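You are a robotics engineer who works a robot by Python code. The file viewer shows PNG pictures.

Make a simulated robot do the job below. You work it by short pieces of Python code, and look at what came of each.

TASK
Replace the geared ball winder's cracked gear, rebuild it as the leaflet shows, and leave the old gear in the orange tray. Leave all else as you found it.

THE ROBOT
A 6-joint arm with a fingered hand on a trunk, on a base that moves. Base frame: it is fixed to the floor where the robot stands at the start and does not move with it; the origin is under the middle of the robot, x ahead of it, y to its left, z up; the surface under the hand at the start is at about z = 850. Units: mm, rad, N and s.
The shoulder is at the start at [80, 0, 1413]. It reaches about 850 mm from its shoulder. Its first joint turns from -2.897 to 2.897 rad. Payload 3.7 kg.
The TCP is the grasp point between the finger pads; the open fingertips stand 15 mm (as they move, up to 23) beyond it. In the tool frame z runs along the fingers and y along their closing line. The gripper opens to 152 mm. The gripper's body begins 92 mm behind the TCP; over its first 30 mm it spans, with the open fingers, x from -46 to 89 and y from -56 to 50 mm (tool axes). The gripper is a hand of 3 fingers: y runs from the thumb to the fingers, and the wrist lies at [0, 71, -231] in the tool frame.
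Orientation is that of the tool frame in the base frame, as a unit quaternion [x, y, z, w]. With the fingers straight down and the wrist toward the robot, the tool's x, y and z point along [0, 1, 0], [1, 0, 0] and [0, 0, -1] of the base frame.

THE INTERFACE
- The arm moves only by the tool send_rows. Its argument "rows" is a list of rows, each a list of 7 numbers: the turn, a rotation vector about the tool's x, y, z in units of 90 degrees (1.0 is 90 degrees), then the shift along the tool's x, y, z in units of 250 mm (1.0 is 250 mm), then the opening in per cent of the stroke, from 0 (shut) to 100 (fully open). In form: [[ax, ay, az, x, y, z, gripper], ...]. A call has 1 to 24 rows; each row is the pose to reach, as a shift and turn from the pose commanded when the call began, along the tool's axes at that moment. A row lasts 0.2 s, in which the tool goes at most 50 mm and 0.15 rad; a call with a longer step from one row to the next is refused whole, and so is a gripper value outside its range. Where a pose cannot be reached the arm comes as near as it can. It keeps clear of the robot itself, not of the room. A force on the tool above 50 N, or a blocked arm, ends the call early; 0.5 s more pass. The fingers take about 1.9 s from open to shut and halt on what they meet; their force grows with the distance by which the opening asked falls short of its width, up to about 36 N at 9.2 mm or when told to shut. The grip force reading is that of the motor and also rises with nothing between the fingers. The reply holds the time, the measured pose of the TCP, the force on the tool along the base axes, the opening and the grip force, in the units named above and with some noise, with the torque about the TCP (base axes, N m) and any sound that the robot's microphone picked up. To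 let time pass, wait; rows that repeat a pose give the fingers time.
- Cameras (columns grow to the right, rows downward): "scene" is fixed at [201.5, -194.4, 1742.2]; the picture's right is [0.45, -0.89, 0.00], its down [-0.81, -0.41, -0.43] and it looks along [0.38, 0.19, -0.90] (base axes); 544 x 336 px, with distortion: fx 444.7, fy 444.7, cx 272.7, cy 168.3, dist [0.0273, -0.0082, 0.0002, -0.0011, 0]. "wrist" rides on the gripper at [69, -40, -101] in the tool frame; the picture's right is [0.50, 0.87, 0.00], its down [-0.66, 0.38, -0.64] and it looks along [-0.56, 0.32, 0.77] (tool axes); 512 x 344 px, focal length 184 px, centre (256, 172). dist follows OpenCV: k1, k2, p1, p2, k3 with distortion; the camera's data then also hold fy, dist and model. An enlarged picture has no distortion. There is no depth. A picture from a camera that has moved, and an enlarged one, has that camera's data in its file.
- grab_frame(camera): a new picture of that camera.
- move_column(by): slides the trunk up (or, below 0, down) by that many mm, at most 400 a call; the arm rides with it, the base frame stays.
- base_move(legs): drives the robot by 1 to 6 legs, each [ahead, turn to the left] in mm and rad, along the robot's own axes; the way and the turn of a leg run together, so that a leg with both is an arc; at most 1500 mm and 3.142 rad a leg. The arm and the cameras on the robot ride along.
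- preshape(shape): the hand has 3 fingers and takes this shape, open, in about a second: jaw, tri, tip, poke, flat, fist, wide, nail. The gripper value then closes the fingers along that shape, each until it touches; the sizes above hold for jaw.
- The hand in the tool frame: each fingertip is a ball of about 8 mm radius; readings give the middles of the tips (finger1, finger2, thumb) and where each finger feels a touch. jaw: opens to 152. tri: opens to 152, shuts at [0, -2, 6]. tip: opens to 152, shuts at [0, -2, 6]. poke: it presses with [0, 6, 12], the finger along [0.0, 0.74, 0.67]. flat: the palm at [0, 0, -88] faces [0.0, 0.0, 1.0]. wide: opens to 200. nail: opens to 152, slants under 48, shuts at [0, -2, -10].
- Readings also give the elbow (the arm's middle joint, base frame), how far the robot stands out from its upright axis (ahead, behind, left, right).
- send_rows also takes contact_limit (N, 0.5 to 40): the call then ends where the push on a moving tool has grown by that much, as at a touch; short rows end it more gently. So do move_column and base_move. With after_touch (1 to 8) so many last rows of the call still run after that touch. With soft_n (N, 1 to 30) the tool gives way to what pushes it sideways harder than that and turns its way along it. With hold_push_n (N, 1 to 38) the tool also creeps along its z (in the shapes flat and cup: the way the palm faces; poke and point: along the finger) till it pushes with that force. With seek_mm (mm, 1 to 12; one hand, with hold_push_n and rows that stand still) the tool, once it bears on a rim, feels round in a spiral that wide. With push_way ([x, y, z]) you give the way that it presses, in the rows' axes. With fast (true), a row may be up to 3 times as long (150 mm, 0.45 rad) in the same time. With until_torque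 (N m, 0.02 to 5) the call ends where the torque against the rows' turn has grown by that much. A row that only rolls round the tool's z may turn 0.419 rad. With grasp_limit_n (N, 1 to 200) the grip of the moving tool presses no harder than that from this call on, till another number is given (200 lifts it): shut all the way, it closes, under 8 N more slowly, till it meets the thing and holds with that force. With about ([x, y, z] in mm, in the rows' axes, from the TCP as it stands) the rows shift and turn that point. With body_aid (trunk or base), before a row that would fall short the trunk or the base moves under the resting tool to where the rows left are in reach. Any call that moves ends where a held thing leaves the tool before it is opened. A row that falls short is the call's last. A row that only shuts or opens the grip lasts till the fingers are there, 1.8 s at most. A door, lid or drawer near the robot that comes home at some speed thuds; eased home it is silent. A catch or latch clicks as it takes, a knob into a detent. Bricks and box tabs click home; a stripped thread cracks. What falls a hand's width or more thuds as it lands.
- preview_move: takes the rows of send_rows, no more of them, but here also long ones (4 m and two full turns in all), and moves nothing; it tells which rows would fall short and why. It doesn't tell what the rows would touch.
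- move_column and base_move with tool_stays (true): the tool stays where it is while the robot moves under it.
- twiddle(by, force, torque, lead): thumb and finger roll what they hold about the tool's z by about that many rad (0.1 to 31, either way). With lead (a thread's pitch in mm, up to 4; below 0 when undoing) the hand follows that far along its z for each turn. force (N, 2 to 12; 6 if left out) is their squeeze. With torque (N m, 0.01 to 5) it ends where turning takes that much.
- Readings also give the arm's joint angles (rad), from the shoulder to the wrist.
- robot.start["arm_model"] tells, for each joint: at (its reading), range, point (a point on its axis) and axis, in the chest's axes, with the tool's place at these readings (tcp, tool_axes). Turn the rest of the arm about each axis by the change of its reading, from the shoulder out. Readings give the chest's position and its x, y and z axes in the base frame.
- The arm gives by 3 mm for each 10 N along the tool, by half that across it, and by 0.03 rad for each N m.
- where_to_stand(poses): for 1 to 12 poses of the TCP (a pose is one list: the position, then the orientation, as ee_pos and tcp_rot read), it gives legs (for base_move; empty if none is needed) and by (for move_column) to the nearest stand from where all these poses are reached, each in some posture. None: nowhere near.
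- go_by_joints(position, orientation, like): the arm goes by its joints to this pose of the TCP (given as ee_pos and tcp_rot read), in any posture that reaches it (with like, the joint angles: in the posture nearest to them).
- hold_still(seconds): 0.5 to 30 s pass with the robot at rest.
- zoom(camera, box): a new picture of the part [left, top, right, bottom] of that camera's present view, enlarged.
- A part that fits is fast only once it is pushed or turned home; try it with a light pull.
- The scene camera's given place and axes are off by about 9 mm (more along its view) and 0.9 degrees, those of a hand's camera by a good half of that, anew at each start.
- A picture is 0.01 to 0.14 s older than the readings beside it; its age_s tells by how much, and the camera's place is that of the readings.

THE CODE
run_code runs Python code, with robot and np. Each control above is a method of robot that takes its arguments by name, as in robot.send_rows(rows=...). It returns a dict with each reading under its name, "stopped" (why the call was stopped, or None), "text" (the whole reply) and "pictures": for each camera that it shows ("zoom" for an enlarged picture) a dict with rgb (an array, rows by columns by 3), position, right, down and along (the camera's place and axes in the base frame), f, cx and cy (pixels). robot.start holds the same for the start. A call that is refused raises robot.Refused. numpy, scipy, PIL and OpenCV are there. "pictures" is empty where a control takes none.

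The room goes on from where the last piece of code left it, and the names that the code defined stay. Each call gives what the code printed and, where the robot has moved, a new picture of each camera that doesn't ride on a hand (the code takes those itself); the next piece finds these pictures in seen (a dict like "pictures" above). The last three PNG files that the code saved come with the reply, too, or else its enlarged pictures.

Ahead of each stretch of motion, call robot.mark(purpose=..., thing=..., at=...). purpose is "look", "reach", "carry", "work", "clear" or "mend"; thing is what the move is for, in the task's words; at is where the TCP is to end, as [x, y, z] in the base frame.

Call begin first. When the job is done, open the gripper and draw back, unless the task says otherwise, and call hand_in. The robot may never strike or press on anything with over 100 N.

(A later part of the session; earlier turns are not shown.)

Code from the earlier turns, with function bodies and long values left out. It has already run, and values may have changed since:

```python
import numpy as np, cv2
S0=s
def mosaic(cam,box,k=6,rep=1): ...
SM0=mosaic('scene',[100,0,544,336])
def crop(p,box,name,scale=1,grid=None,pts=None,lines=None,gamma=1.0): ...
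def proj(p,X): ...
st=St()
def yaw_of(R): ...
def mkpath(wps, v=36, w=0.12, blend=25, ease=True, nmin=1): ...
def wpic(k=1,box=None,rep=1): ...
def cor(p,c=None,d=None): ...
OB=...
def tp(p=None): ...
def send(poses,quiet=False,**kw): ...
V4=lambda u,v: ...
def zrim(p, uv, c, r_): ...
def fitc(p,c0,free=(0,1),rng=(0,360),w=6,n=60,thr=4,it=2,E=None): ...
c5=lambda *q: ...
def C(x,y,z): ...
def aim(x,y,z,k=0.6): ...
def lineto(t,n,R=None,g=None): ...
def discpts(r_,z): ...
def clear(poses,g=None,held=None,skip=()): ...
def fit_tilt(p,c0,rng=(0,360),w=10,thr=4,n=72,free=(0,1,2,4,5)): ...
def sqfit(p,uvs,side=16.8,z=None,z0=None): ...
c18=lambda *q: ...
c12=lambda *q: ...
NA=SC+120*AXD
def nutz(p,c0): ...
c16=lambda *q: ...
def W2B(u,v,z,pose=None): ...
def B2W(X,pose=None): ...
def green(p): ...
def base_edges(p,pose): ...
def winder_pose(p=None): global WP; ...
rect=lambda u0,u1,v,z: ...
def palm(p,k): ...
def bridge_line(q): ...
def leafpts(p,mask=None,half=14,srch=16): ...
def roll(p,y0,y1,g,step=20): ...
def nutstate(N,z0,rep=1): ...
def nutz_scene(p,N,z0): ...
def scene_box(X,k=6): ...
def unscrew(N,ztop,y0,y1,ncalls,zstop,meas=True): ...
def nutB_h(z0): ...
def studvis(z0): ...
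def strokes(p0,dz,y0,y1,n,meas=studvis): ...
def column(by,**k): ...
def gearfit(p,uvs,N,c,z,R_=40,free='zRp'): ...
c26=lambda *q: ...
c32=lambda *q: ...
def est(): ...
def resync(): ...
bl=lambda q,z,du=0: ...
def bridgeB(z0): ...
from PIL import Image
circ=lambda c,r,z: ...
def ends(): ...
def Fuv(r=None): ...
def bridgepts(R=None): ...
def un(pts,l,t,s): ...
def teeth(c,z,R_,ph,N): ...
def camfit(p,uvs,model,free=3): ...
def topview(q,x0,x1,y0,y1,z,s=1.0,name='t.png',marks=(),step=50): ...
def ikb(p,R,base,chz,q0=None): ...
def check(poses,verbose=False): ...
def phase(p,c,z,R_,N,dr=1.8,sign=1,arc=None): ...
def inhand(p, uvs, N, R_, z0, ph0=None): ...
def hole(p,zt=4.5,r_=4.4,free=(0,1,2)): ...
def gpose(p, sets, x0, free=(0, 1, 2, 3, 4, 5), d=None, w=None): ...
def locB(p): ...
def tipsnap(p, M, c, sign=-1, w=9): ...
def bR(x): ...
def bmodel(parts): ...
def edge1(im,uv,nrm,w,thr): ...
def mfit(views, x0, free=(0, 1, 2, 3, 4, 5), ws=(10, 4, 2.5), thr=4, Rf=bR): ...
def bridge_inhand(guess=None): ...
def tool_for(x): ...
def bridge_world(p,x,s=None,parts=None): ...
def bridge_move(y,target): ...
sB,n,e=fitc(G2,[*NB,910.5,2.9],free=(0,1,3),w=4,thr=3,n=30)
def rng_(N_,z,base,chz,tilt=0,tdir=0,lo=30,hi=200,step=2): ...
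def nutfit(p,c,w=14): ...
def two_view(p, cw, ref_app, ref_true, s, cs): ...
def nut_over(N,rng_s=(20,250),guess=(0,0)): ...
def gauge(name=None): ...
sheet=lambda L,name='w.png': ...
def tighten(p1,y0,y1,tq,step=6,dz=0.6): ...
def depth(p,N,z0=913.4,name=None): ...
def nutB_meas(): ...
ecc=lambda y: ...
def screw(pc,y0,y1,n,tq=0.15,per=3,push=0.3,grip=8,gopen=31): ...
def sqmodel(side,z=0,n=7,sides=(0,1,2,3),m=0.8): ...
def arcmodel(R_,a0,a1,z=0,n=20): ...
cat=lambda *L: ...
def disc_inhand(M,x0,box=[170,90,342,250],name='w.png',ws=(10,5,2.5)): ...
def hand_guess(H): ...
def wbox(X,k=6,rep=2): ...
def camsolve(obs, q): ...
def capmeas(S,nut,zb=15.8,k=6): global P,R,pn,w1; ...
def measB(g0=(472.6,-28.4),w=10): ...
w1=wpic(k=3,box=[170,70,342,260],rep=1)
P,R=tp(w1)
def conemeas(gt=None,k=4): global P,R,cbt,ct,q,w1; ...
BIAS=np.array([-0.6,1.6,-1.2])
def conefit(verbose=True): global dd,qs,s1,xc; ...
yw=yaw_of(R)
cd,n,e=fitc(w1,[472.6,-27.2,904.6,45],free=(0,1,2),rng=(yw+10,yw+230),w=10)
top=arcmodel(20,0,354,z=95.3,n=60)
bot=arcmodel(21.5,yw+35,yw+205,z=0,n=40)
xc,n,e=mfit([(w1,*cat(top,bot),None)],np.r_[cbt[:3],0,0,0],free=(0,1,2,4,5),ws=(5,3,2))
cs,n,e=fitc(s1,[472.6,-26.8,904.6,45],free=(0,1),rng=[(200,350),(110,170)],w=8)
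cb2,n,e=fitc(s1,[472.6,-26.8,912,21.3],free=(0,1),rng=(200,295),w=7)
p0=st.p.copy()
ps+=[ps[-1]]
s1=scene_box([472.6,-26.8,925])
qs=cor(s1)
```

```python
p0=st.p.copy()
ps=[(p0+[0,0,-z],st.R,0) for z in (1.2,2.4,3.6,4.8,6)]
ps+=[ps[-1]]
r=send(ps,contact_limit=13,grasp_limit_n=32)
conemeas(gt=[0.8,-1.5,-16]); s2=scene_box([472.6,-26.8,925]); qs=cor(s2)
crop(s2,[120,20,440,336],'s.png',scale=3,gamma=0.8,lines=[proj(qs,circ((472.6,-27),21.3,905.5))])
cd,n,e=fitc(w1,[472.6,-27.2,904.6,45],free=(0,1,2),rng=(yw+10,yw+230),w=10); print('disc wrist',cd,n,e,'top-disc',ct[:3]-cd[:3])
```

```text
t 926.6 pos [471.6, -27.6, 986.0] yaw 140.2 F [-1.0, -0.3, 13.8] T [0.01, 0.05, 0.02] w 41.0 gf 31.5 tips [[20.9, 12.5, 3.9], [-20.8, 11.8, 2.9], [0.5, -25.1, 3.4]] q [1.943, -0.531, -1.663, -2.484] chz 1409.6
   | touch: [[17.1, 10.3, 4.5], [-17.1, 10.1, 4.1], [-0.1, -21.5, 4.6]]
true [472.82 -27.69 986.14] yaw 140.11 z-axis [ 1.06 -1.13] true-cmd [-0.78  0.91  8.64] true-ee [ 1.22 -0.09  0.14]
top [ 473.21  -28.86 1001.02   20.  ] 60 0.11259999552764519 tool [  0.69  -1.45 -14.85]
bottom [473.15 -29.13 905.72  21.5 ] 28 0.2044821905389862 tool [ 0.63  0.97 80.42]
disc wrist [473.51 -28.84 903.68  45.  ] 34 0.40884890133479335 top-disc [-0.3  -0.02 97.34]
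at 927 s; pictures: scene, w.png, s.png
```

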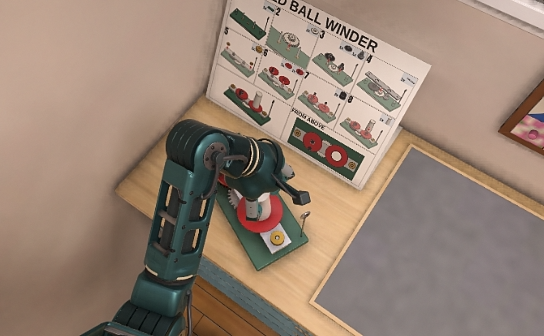

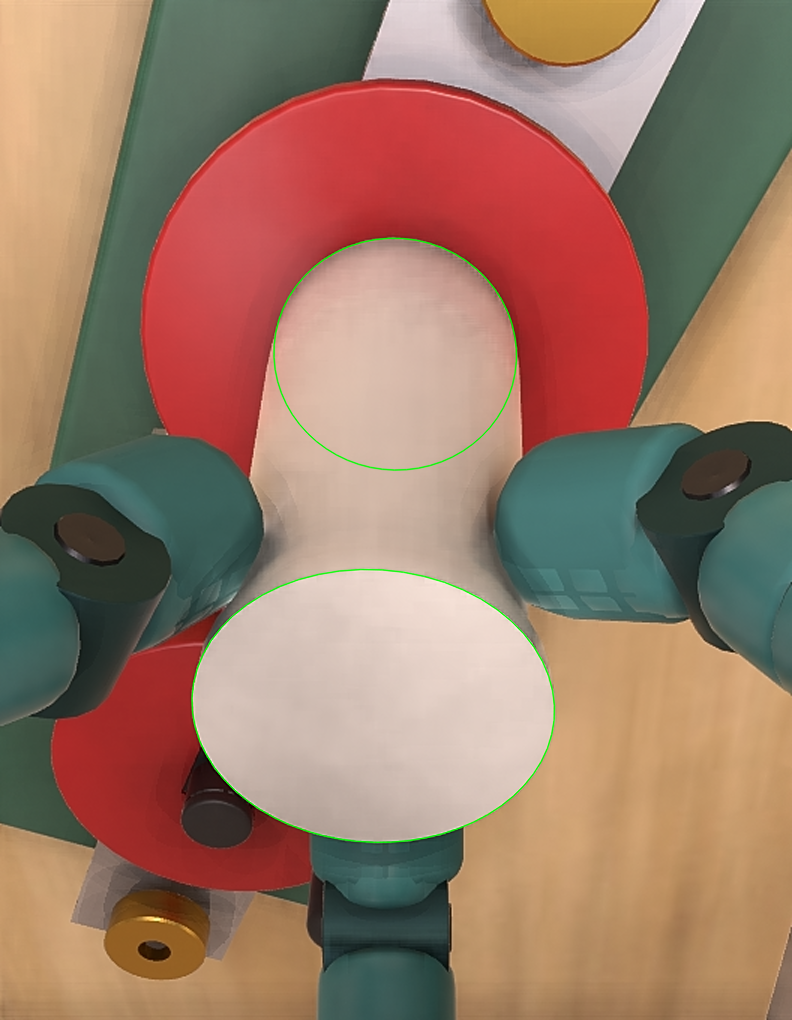

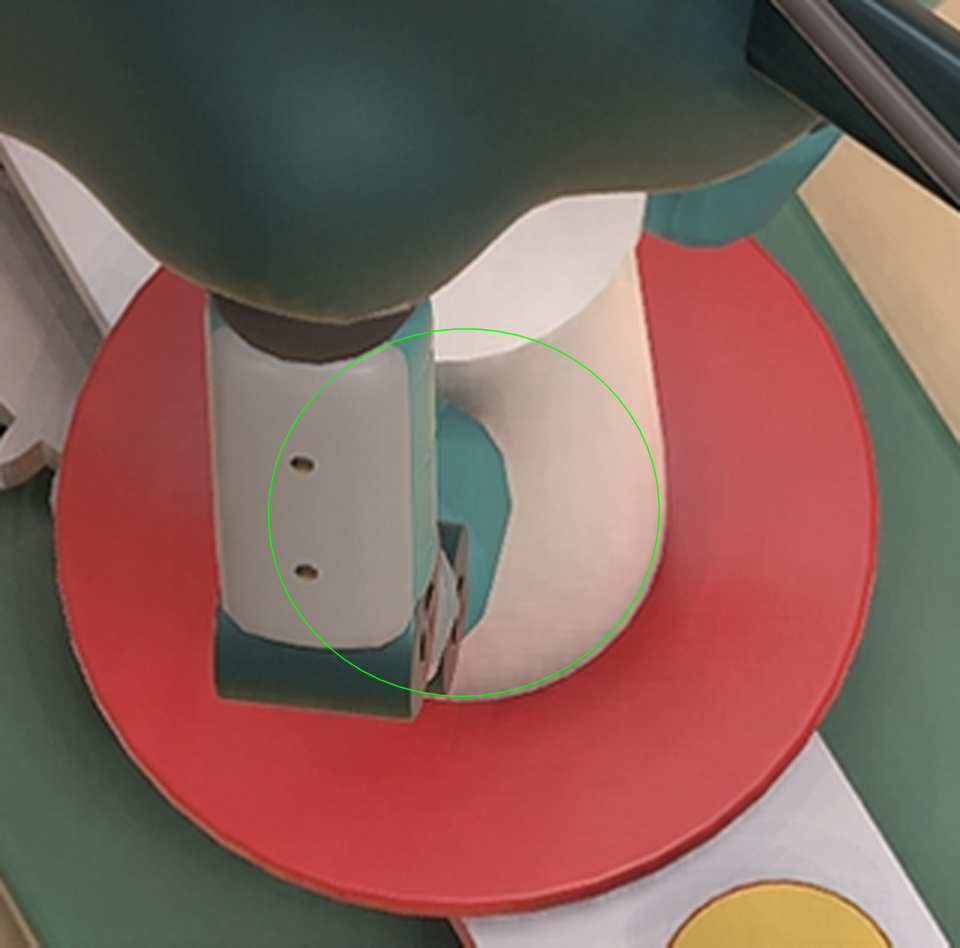

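```python
robot.mark(purpose='work',thing='cone (light pull)',at=[472.7,-26.5,988])
p0=st.p.copy(); print(p0)
ps=[(np.r_[p0[:2],z],st.R,0) for z in (981,984.5,987,988,988.6,988.6,988.6)]
r=send(ps,grasp_limit_n=20)
s3=scene_box([472.6,-26.8,925]); qs=cor(s3)
def conez(s):
    c1,n,e=fitc(s,[472.6,-27.0,1001,20],free=(0,1),rng=(215,290),w=6); c2,n2,e2=fitc(s,[472.6,-27.0,905.2,21.4],free=(0,1),rng=(205,295),w=6); print('top',c1,n,e,'bot',c2,n2,e2)
conez(s1); conez(s2); conez(s3)
```

```text
[473.6 -28.6 977.5]
t 928.5 pos [470.5, -27.5, 988.6] yaw 140.2 F [0.0, 0.0, -0.8] T [0.05, 0.0, 0.0] w 40.8 gf 19.9 tips [[21.9, 11.6, 4.6], [-21.3, 12.6, 4.4], [0.1, -25.4, 5.1]] q [1.955, -0.531, -1.682, -2.494] chz 1409.7
   | mean force: [-0.08, 0.23, -0.59]
   | touch: [[17.3, 9.7, 4.3], [-16.9, 9.1, 5.4], [-0.2, -20.7, 5.0]]
top [ 472.53  -27.76 1001.     20.  ] 11 0.2355516063008135 bot [472.49 -27.57 905.2   21.4 ] 15 0.0998667546982312
top [ 472.56  -27.66 1001.     20.  ] 11 0.18906919824637858 bot [472.53 -27.58 905.2   21.4 ] 15 0.08756299248284308
top [ 472.2   -27.35 1001.     20.  ] 12 0.18316625418630933 bot [472.97 -27.69 905.2   21.4 ] 15 0.07361399082323872
at 928 s; pictures: scene, 2431_zoom.png
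```

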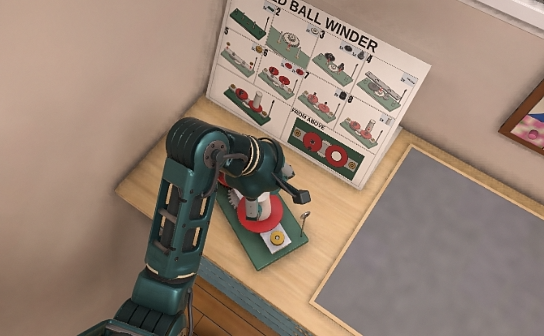

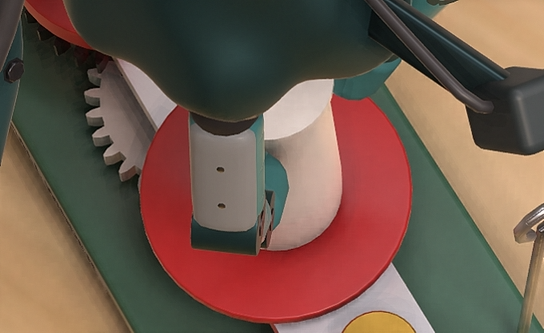

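```python
p0=st.p.copy()
ps=[(p0+[0,0,z],st.R,0) for z in (0.7,1.3,1.3,1.3,1.3)]
r=send(ps)
s4=scene_box([472.6,-26.8,925]); conez(s4)
for s in (s2,s3,s4): print(fitc(s,[472.6,-26.8,904.6,45],free=(0,1),rng=[(200,350),(110,170)],w=8))
qs=cor(s4)
crop(s4,[120,20,440,336],'s.png',scale=3,gamma=0.8,lines=[proj(qs,circ((472.6,-27),21.3,905.5))])
```

```text
t 930.0 pos [471.6, -28.0, 991.1] yaw 140.2 F [-0.5, 0.5, -0.8] T [0.02, 0.0, -0.01] w 40.7 gf 20.0 tips [[21.9, 11.6, 4.6], [-21.3, 12.6, 4.4], [0.1, -25.4, 5.1]] q [1.953, -0.532, -1.688, -2.496] chz 1409.7
   | mean force: [-0.1, 0.04, -0.37]
   | touch: [[17.5, 10.4, 5.2], [-16.7, 8.8, 5.2], [-0.5, -20.9, 4.6]]
top [ 474.03  -26.32 1001.     20.  ] 12 0.14314918836280796 bot [474.44 -27.36 905.2   21.4 ] 15 0.05913201081690015
(array([472.17, -27.62, 904.6 ,  45.  ]), 35, 0.4402123049923246)
(array([472.14, -27.92, 904.6 ,  45.  ]), 34, 0.4013741671039379)
(array([472.42, -27.93, 904.6 ,  45.  ]), 34, 0.3815054599684372)
at 930 s; pictures: scene, s.png
```

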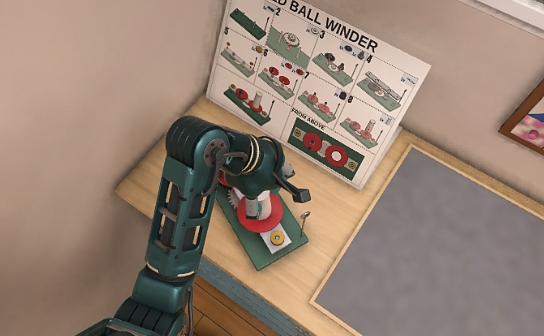

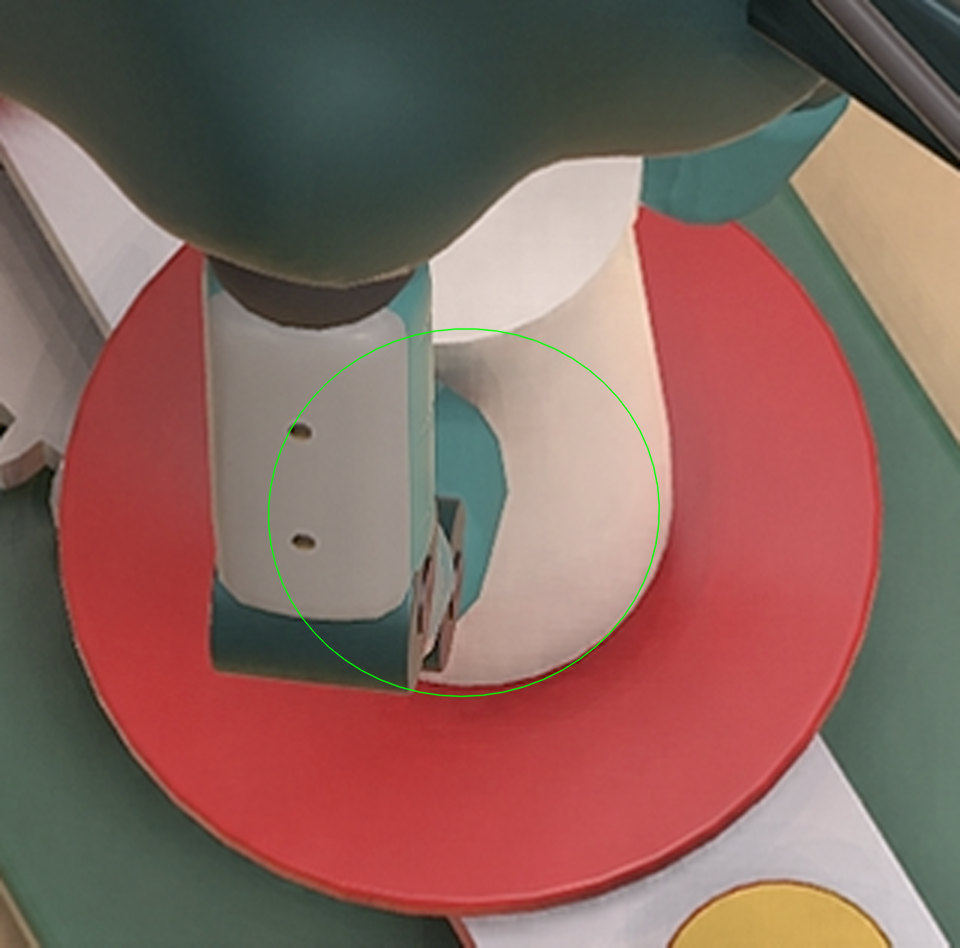

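```python
for i,r_ in enumerate(st.log[:22]):
    ex=[l for l in r_['text'].split('\n') if l.startswith(('heard','mean','stopped'))]
    print(i,r_['time'],r_['ee_pos'],r_['wrist_force'],r_['grip_width'],r_['gripper_force'],ex)
print()
for i,r_ in enumerate(st.log):
    ex=[l for l in r_['text'].split('\n') if l.startswith('heard')]
    if ex: print(i,r_['time'],r_['ee_pos'],r_['wrist_force'],ex)
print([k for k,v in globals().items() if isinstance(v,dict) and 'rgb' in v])
```

```text
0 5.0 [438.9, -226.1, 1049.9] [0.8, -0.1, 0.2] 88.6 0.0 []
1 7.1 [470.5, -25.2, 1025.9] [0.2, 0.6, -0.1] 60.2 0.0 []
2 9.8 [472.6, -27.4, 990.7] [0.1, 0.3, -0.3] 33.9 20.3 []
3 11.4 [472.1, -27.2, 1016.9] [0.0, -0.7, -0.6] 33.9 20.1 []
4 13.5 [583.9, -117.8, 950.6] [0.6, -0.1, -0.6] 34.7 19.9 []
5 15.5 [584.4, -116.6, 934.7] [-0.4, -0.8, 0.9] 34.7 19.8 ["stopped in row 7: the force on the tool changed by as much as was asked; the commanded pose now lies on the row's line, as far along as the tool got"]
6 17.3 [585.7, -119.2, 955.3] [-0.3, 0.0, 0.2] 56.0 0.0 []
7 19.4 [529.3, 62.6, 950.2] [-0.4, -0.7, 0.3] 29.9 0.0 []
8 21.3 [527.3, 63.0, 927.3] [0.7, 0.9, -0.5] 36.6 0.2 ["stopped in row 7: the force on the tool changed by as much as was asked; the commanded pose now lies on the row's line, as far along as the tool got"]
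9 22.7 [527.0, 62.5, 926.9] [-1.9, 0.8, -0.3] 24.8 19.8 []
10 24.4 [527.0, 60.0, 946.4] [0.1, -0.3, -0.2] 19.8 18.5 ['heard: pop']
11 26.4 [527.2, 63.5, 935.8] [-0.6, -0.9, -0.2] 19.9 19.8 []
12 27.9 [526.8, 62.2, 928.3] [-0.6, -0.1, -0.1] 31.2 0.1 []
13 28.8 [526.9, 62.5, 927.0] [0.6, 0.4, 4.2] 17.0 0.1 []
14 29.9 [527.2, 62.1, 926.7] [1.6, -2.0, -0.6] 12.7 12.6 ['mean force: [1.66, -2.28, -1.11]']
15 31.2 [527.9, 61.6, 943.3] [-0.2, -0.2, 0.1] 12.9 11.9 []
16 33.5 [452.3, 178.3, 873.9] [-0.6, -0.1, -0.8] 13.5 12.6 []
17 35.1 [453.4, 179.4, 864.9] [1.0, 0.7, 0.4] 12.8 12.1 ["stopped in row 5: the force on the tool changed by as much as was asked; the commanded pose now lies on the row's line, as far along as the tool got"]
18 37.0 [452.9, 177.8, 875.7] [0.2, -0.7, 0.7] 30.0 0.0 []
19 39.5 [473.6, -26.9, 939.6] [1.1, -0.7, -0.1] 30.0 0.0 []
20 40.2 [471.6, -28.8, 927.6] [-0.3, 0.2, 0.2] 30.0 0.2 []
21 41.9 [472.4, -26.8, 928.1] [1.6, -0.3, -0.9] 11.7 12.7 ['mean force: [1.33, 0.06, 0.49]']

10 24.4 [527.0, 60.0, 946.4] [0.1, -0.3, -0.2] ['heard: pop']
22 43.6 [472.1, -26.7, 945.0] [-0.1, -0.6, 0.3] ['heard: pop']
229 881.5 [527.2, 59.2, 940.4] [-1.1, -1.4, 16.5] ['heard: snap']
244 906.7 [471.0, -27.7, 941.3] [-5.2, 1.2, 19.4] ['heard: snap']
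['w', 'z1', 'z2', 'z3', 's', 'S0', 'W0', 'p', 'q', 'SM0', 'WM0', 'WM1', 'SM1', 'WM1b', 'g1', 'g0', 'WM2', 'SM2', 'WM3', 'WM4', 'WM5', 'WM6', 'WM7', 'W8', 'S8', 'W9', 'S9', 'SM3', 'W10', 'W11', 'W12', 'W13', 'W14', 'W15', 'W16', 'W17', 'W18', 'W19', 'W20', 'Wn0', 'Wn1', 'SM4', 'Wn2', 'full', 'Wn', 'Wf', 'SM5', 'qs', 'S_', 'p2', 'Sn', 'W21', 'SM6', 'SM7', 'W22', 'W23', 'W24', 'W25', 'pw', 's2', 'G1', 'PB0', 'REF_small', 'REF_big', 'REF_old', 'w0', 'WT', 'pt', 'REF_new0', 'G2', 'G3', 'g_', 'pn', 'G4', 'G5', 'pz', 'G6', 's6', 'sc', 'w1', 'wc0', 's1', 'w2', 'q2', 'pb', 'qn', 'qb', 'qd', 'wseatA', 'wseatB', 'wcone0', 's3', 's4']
at 930 s; pictures: none, as the robot has not moved
```

```python
q0=cor(SM0); uv=proj(q0,[472.6,-27,940])[0]; print(uv, SM0['rgb'].shape)
c1=fitc(SM0,[472.6,-27.0,1001,20],free=(0,1),w=8); c2=fitc(SM0,[472.6,-27.0,905.2,21.4],free=(0,1),rng=(150,295),w=6); c3=fitc(SM0,[472.6,-26.8,904.6,45],free=(0,1),rng=[(200,350),(110,170)],w=8)
c2b=fitc(SM0,[472.6,-27.0,905.2,21.4],free=(0,1),rng=(205,295),w=6)
print(c1,c2,c2b,c3,sep='\n')
crop(SM0,[uv[0]-160,uv[1]-140,uv[0]+160,uv[1]+190],'a.png',scale=3,gamma=0.8)
print(SM0['position'],s2['position'])
lf=mosaic('scene',[285,55,420,160],k=6,rep=2); Image.fromarray(lf['rgb']).resize((1215,945),Image.BICUBIC).save('b.png')
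```

```text
[ 955.11 1221.76] (2016, 2664, 3)
(array([ 472.69,  -26.59, 1001.  ,   20.  ]), 60, 0.08581698050493473)
(array([472.86, -26.57, 905.2 ,  21.4 ]), 24, 0.1119849018664875)
(array([472.73, -26.52, 905.2 ,  21.4 ]), 15, 0.04920987100324925)
(array([472.03, -27.13, 904.6 ,  45.  ]), 35, 0.36462180801113603)
[ 201.5 -194.4 1742.2] [ 201.5 -194.4 1742.2]
at 930 s; pictures: a.png, b.png
```

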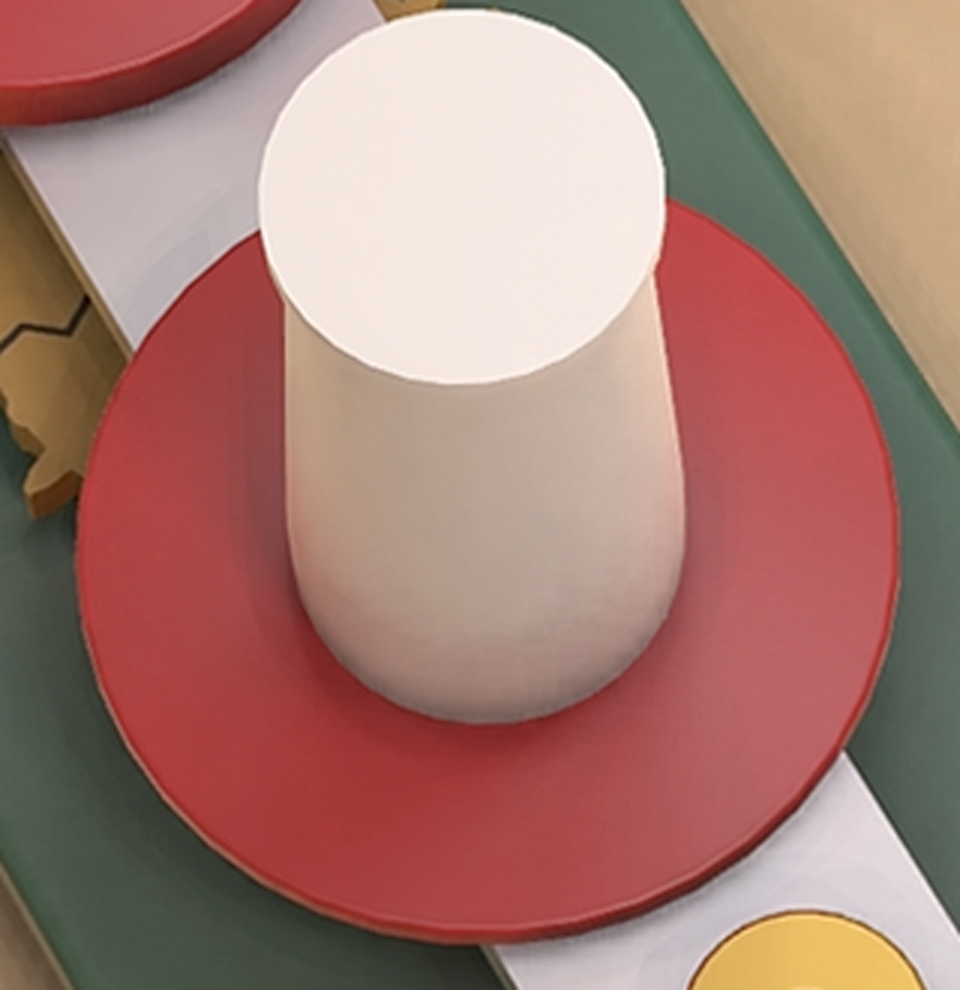

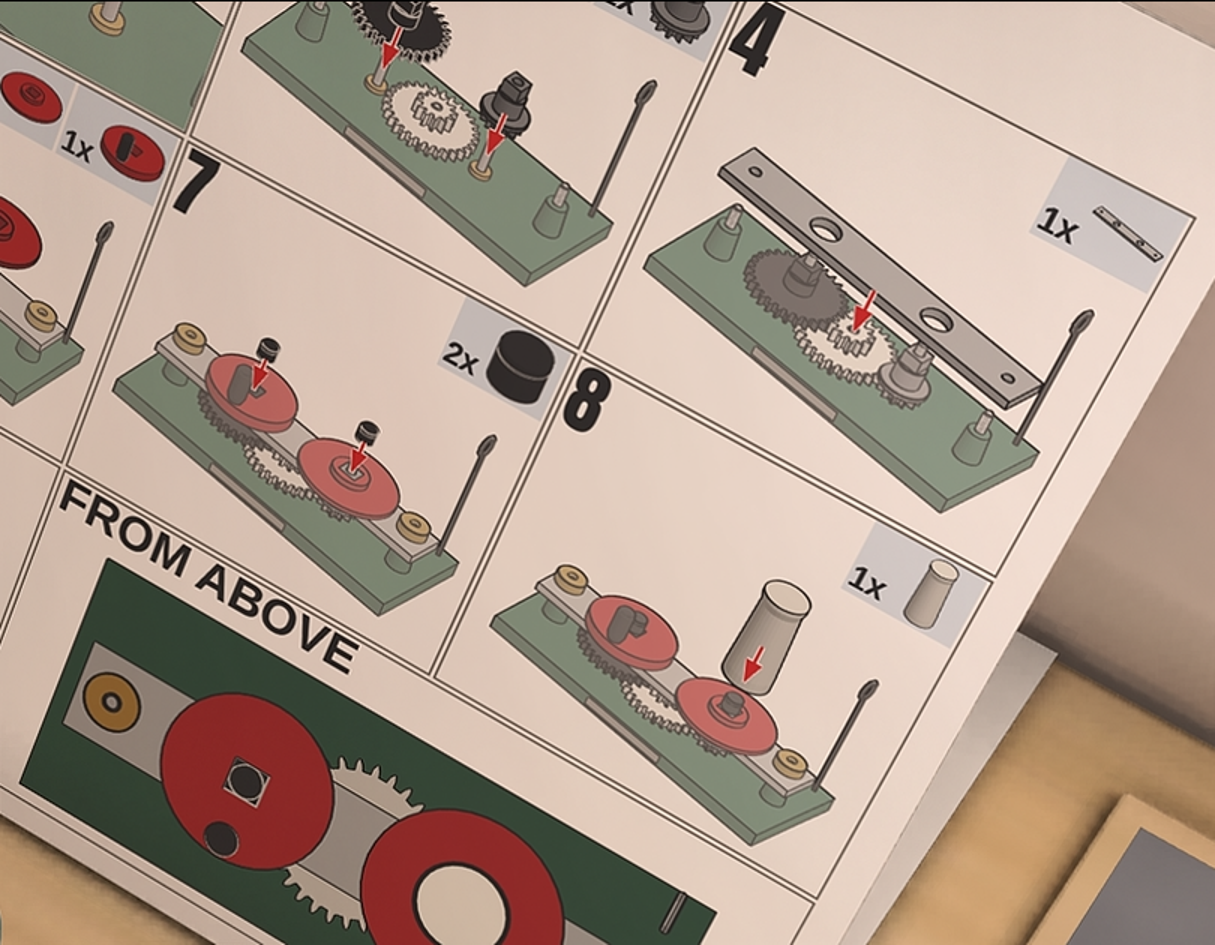

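```python
robot.mark(purpose='work',thing='cone',at=[472.7,-26.5,986])
p0=st.p.copy(); print(p0)
ps=[(np.r_[p0[:2]+[0,0.3],z],st.R,0) for z in (988,986,984,982,980,978,976,974,972.5)]
ps+=[ps[-1]]
r=send(ps,contact_limit=24,grasp_limit_n=200)
s5=scene_box([472.6,-26.8,925]); conez(s5); print(fitc(s5,[472.6,-26.8,904.6,45],free=(0,1),rng=[(200,350),(110,170)],w=8))
qs=cor(s5)
crop(s5,[120,20,440,336],'s.png',scale=3,gamma=0.8,lines=[proj(qs,circ((472.6,-27),21.3,905.5))])
```

```text
[473.6 -28.6 989.9]
t 932.5 pos [473.2, -27.2, 987.4] yaw 140.2 F [-1.6, 0.0, 2.8] T [0.02, 0.1, -0.02] w 41.6 gf 36.1 tips [[20.8, 12.0, 4.2], [-20.9, 12.1, 3.7], [0.0, -25.5, 3.8]] q [1.943, -0.529, -1.662, -2.482] chz 1409.3
   | touch: [[17.1, 10.1, 4.4], [-17.1, 9.1, 3.5], [0.8, -21.0, 3.6]]
   | stopped in row 10: the force on the tool changed by as much as was asked; the commanded pose now lies on the row's line, as far along as the tool got
top [ 475.14  -27.16 1001.     20.  ] 11 0.09579533099868662 bot [474.15 -27.51 905.2   21.4 ] 15 0.05251421099414594
(array([472.84, -27.7 , 904.6 ,  45.  ]), 34, 0.3320677444337207)
at 932 s; pictures: scene, s.png
```

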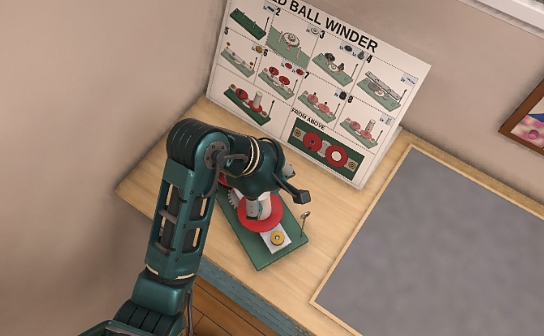

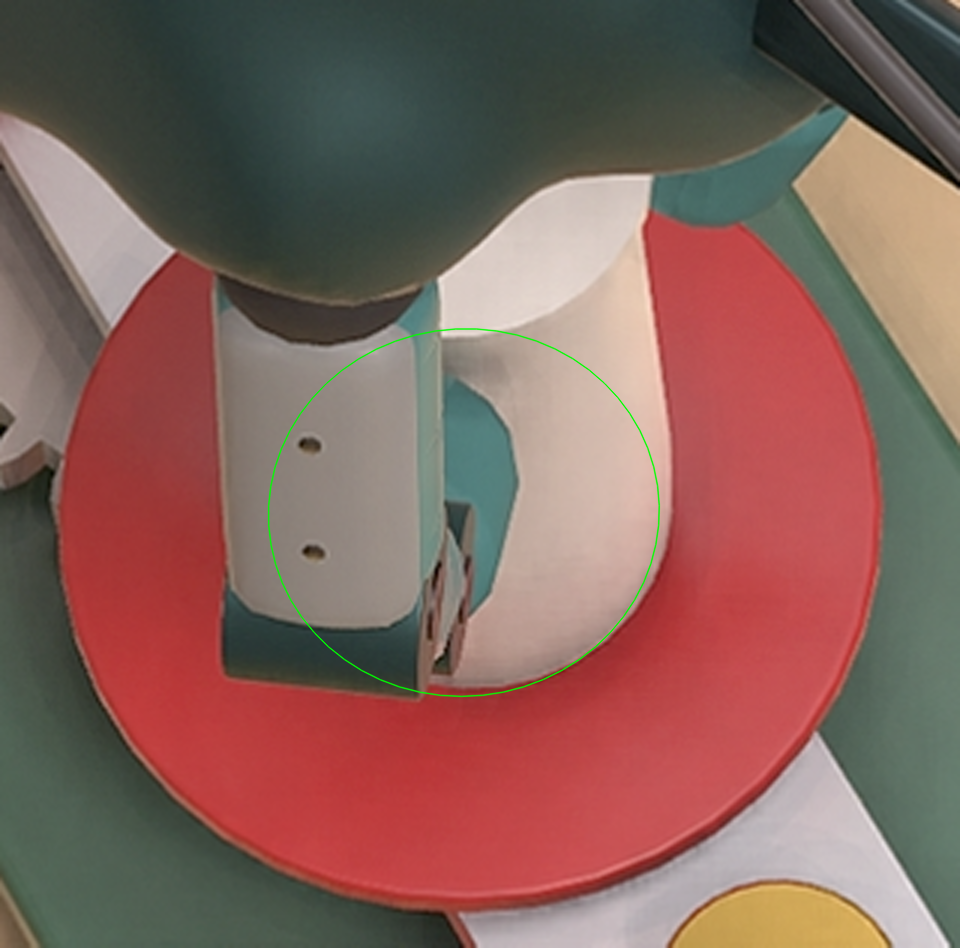

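```python
conemeas(gt=[0.8,-1.5,-15]); yw=yaw_of(R)
cd,n,e=fitc(w1,[473.6,-27.6,904.6,45],free=(0,1,2),rng=(yw+10,yw+230),w=10); print('disc wrist',cd,n,e,'top-disc',ct[:3]-cd[:3],'bot-disc',cbt[:3]-cd[:3])
print(st.p)
sv=(st.p.copy(),st.R.copy(),st.g); st.g=60
p0=st.p.copy()
wps=[(np.r_[p0[:2]+[-1.2,0],1030],None,64),(C(440,-10,1075),142,100),(C(350,70,1130),150,152)]
ps=mkpath(wps,v=34,blend=16)
OBc=OB['cone']
def conef(X):
    d=np.linalg.norm(X[:,:2]-[472.7,-27.2],axis=1)-21.5; h=X[:,2]-1001.5
    return np.where(h>0,np.hypot(np.maximum(d,0),h),np.maximum(d,h))
OB['cone']=conef
check(ps); clear(ps)
for p_ in ps: print(p_[0]+BIAS,p_[2])
st.p,st.R,st.g=sv
```

```text
true [473.3  -25.88 986.19] yaw 140.27 z-axis [ 1.35 -0.92] true-cmd [-0.3   2.42 -1.21] true-ee [ 0.1   1.32 -1.21]
top [ 474.06  -26.89 1000.88   20.  ] 60 0.19228962916583475 tool [  0.24  -1.65 -14.65]
bottom [473.37 -27.38 905.58  21.5 ] 28 0.12859579078311095 tool [ 1.33  1.28 80.61]
disc wrist [472.74 -27.31 903.64  45.  ] 35 0.4477741129981225 top-disc [ 1.32  0.43 97.24] bot-disc [ 0.62 -0.07  1.94]
[473.6 -28.3 987.4]
rows 9 ik err 55.6 q5min -2.01 q6min -2.71 q3min 1.96
clear {'cone': 8}
[472.64 -26.7  998.82] 61.18475398563316
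[ 469.92  -25.63 1026.42] 63.85045045330776
[ 455.52  -18.15 1052.46] 82.43267803954652
[ 437.54   -7.19 1075.08] 101.17841348646031
[ 416.51   10.88 1089.36] 113.57392239220171
[ 395.05   29.95 1102.47] 125.96943129794309
[ 373.6    49.02 1115.58] 138.36494020368448
[ 356.44   64.28 1126.07] 148.28134732827758
[ 350.   70. 1130.] 152.0
at 932 s; pictures: w.png
```

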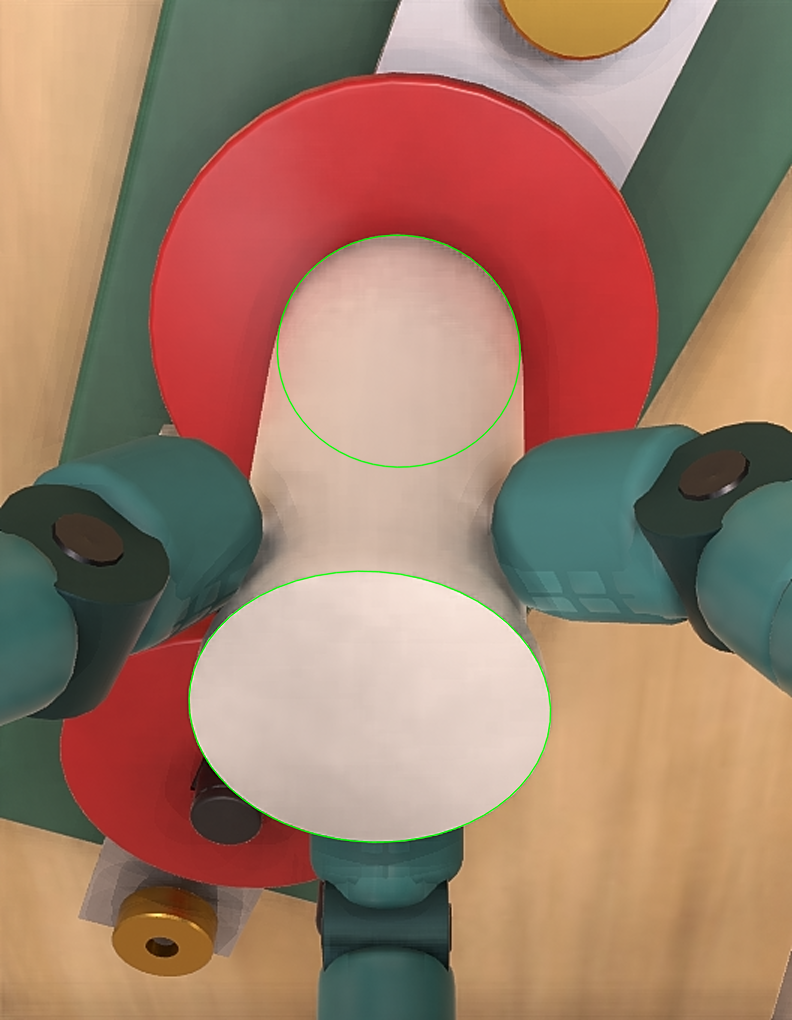

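```python
sv=(st.p.copy(),st.R.copy(),st.g); st.g=60
p0=st.p.copy()
for end in [(410,120,1040),(420,125,1045),(400,115,1030)]:
    wps=[(np.r_[p0[:2]+[-1.2,0],1036],None,64),(C(455,20,1044),146,95),(C(*end),158,152)]
    ps=mkpath(wps,v=34,blend=16); print(end); check(ps); clear(ps)
st.p,st.R,st.g=sv
```

```text
(410, 120, 1040)
rows 8 ik err 0.0 q5min -1.92 q6min -2.59 q3min 1.96
clear {'cone': 8}
(420, 125, 1045)
rows 8 ik err 0.0 q5min -1.92 q6min -2.59 q3min 1.96
clear {'cone': 8}
(400, 115, 1030)
rows 8 ik err 0.0 q5min -1.91 q6min -2.59 q3min 1.96
clear {'cone': 8}
at 932 s; pictures: none, as the robot has not moved
```

```python
robot.mark(purpose='clear',thing='cone',at=[410,120,1040])
p0=st.p.copy(); R_=st.R
r=send([(p0+[-1.0,0,0],R_,50),(p0+[-1.2,0,0],R_,62),(p0+[-1.2,0,0],R_,62)])
wps=[(np.r_[p0[:2]+[-1.2,0],1038],None,64),(C(455,20,1046),146,95),(C(410,120,1040),158,152)]
ps=mkpath(wps,v=32,blend=14)
r=send(ps)
SF=mosaic('scene',[185,125,315,275],k=6,rep=2)
Image.fromarray(SF['rgb']).resize((1014,1170),Image.BICUBIC).save('a.png')
l,t=(185-100)*6,125*6
Image.fromarray(SM0['rgb'][t:t+900,l:l+780]).resize((1014,1170),Image.BICUBIC).save('b.png')
for nm,s in (('orig',SM0),('now',SF)):
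    print(nm)
    print(' cone top',fitc(s,[472.6,-27.0,1001,20],free=(0,1),w=10)); print(' cone bot',fitc(s,[472.6,-27.0,905.2,21.4],free=(0,1),rng=(150,295),w=6)); print(' disc',fitc(s,[472.6,-26.8,904.6,45],free=(0,1),rng=[(200,350),(110,170)],w=8))
    print(' capA',fitc(s,[528.6,62.6,924.7,7.8],free=(0,1),rng=(-50,120),w=4)); print(' nutA',fitc(s,[*NA[:2],913.3,4.35],free=(0,1),w=4)); print(' nutB',fitc(s,[*sB[:2],913.3,4.35],free=(0,1),w=4))
```

```text
t 934.2 pos [472.1, -27.6, 986.4] yaw 140.1 F [0.1, -0.2, 0.2] T [-0.02, 0.03, 0.02] w 61.7 gf 0.1 tips [[34.6, 18.6, 5.5], [-32.7, 18.8, 6.8], [-0.7, -38.7, 5.9]] q [1.948, -0.531, -1.656, -2.48] chz 1409.3
t 936.5 pos [411.2, 119.6, 1040.1] yaw 158.0 F [0.4, 0.2, 0.4] T [-0.01, -0.03, 0.01] w 128.2 gf 0.0 tips [[67.5, 39.2, 6.9], [-66.7, 38.8, 6.7], [-0.4, -76.7, 5.5]] q [2.142, -0.609, -1.901, -2.532] chz 1409.3
orig
 cone top (array([ 472.69,  -26.59, 1001.  ,   20.  ]), 60, 0.08563607543020077)
 cone bot (array([472.86, -26.57, 905.2 ,  21.4 ]), 24, 0.1119849018664875)
 disc (array([472.03, -27.13, 904.6 ,  45.  ]), 35, 0.36462180801113603)
 capA (array([528.91,  62.88, 924.7 ,   7.8 ]), 28, 0.05906723714561292)
 nutA (array([564.32, 119.8 , 913.3 ,   4.35]), 60, 0.07774643223164546)
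 nutB (array([437.  , -83.91, 913.3 ,   4.35]), 52, 0.13795625274961634)
now
 cone top (array([ 473.67,  -27.65, 1001.  ,   20.  ]), 60, 0.09874950896417484)
 cone bot (array([473.84, -27.61, 905.2 ,  21.4 ]), 24, 0.06154256518529744)
 disc (array([472.54, -27.89, 904.6 ,  45.  ]), 34, 0.35643408601536164)
 capA (array([528.94,  62.82, 924.7 ,   7.8 ]), 28, 0.05405869202490979)
 nutA (array([564.33, 119.75, 913.3 ,   4.35]), 60, 0.06291518408783815)
 nutB (array([437.05, -83.89, 913.3 ,   4.35]), 51, 0.11503173505446235)
at 937 s; pictures: scene, a.png, b.png
```

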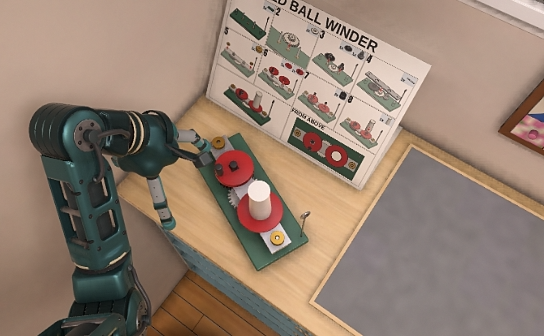

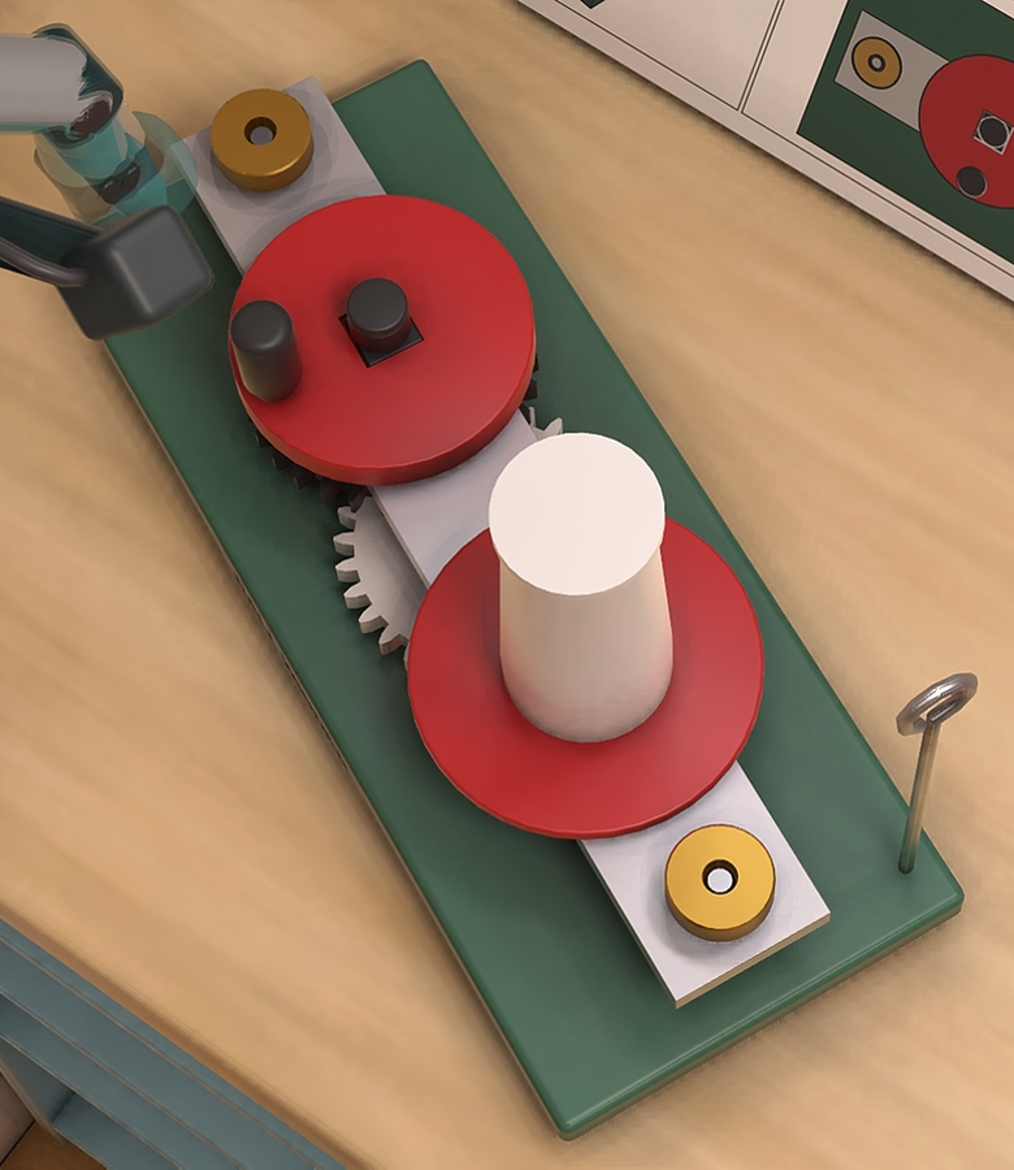

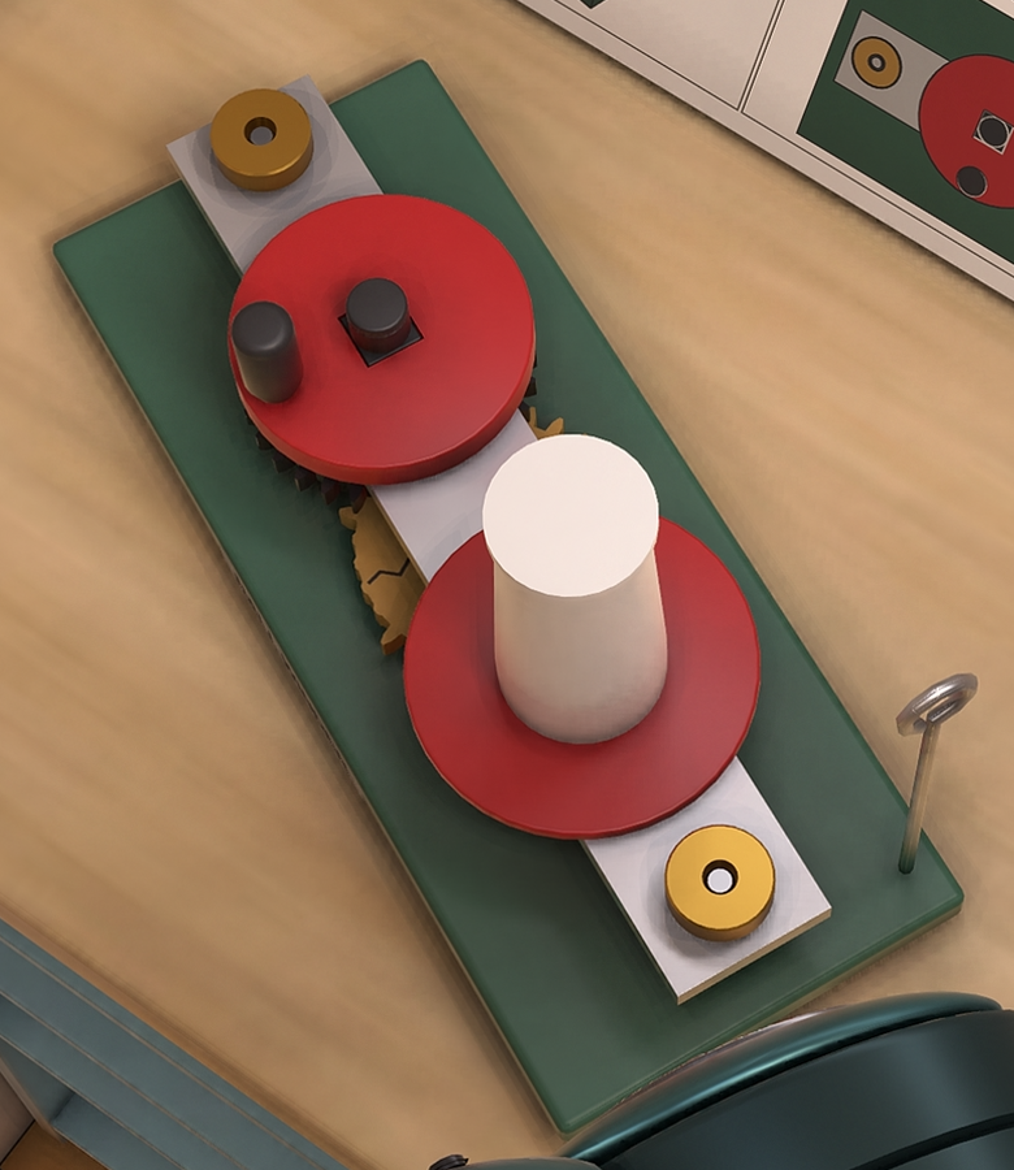

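```python
now=robot.grab_frame(camera='scene')['pictures']['scene']['rgb']
Image.fromarray(np.vstack([S0['rgb'],now])).resize((1088,1344),Image.BICUBIC).save('a.png')
w1=wpic(k=2); q=cor(w1); P,R=tp(w1)
crop(w1,[0,0,1024,688],'b.png',lines=[proj(q,circ((473.7,-27.6),20,1001))])
print(q['position'], proj(q,[473.7,-27.6,1001]), proj(q,[473.7,-27.6,905]))
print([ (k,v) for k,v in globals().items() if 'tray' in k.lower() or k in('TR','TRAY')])
```

```text
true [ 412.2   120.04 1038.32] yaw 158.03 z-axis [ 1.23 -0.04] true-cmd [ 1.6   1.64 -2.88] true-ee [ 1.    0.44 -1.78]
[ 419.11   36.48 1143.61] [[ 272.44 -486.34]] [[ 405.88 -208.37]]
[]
at 937 s; pictures: a.png, b.png
```

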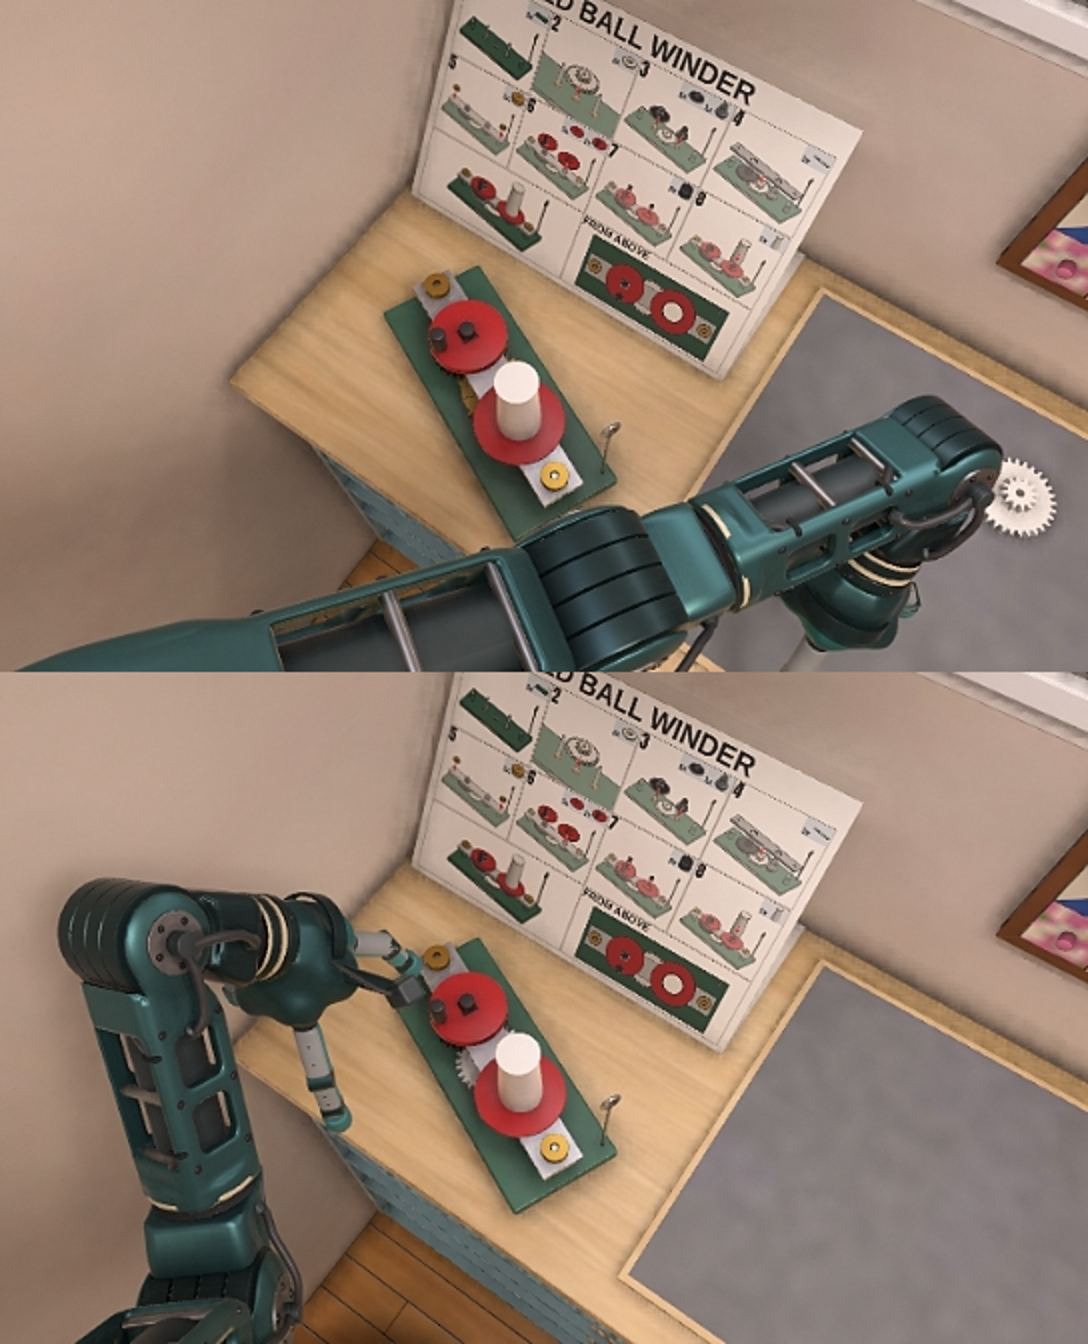

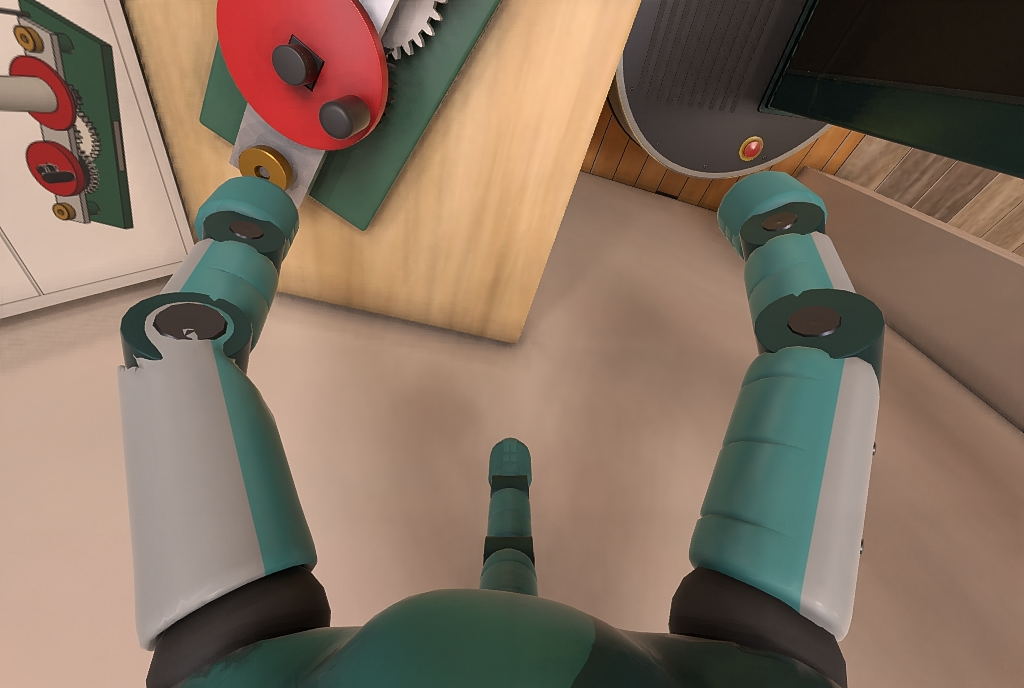

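Request:
hand_in()

```text
Handed in.
```

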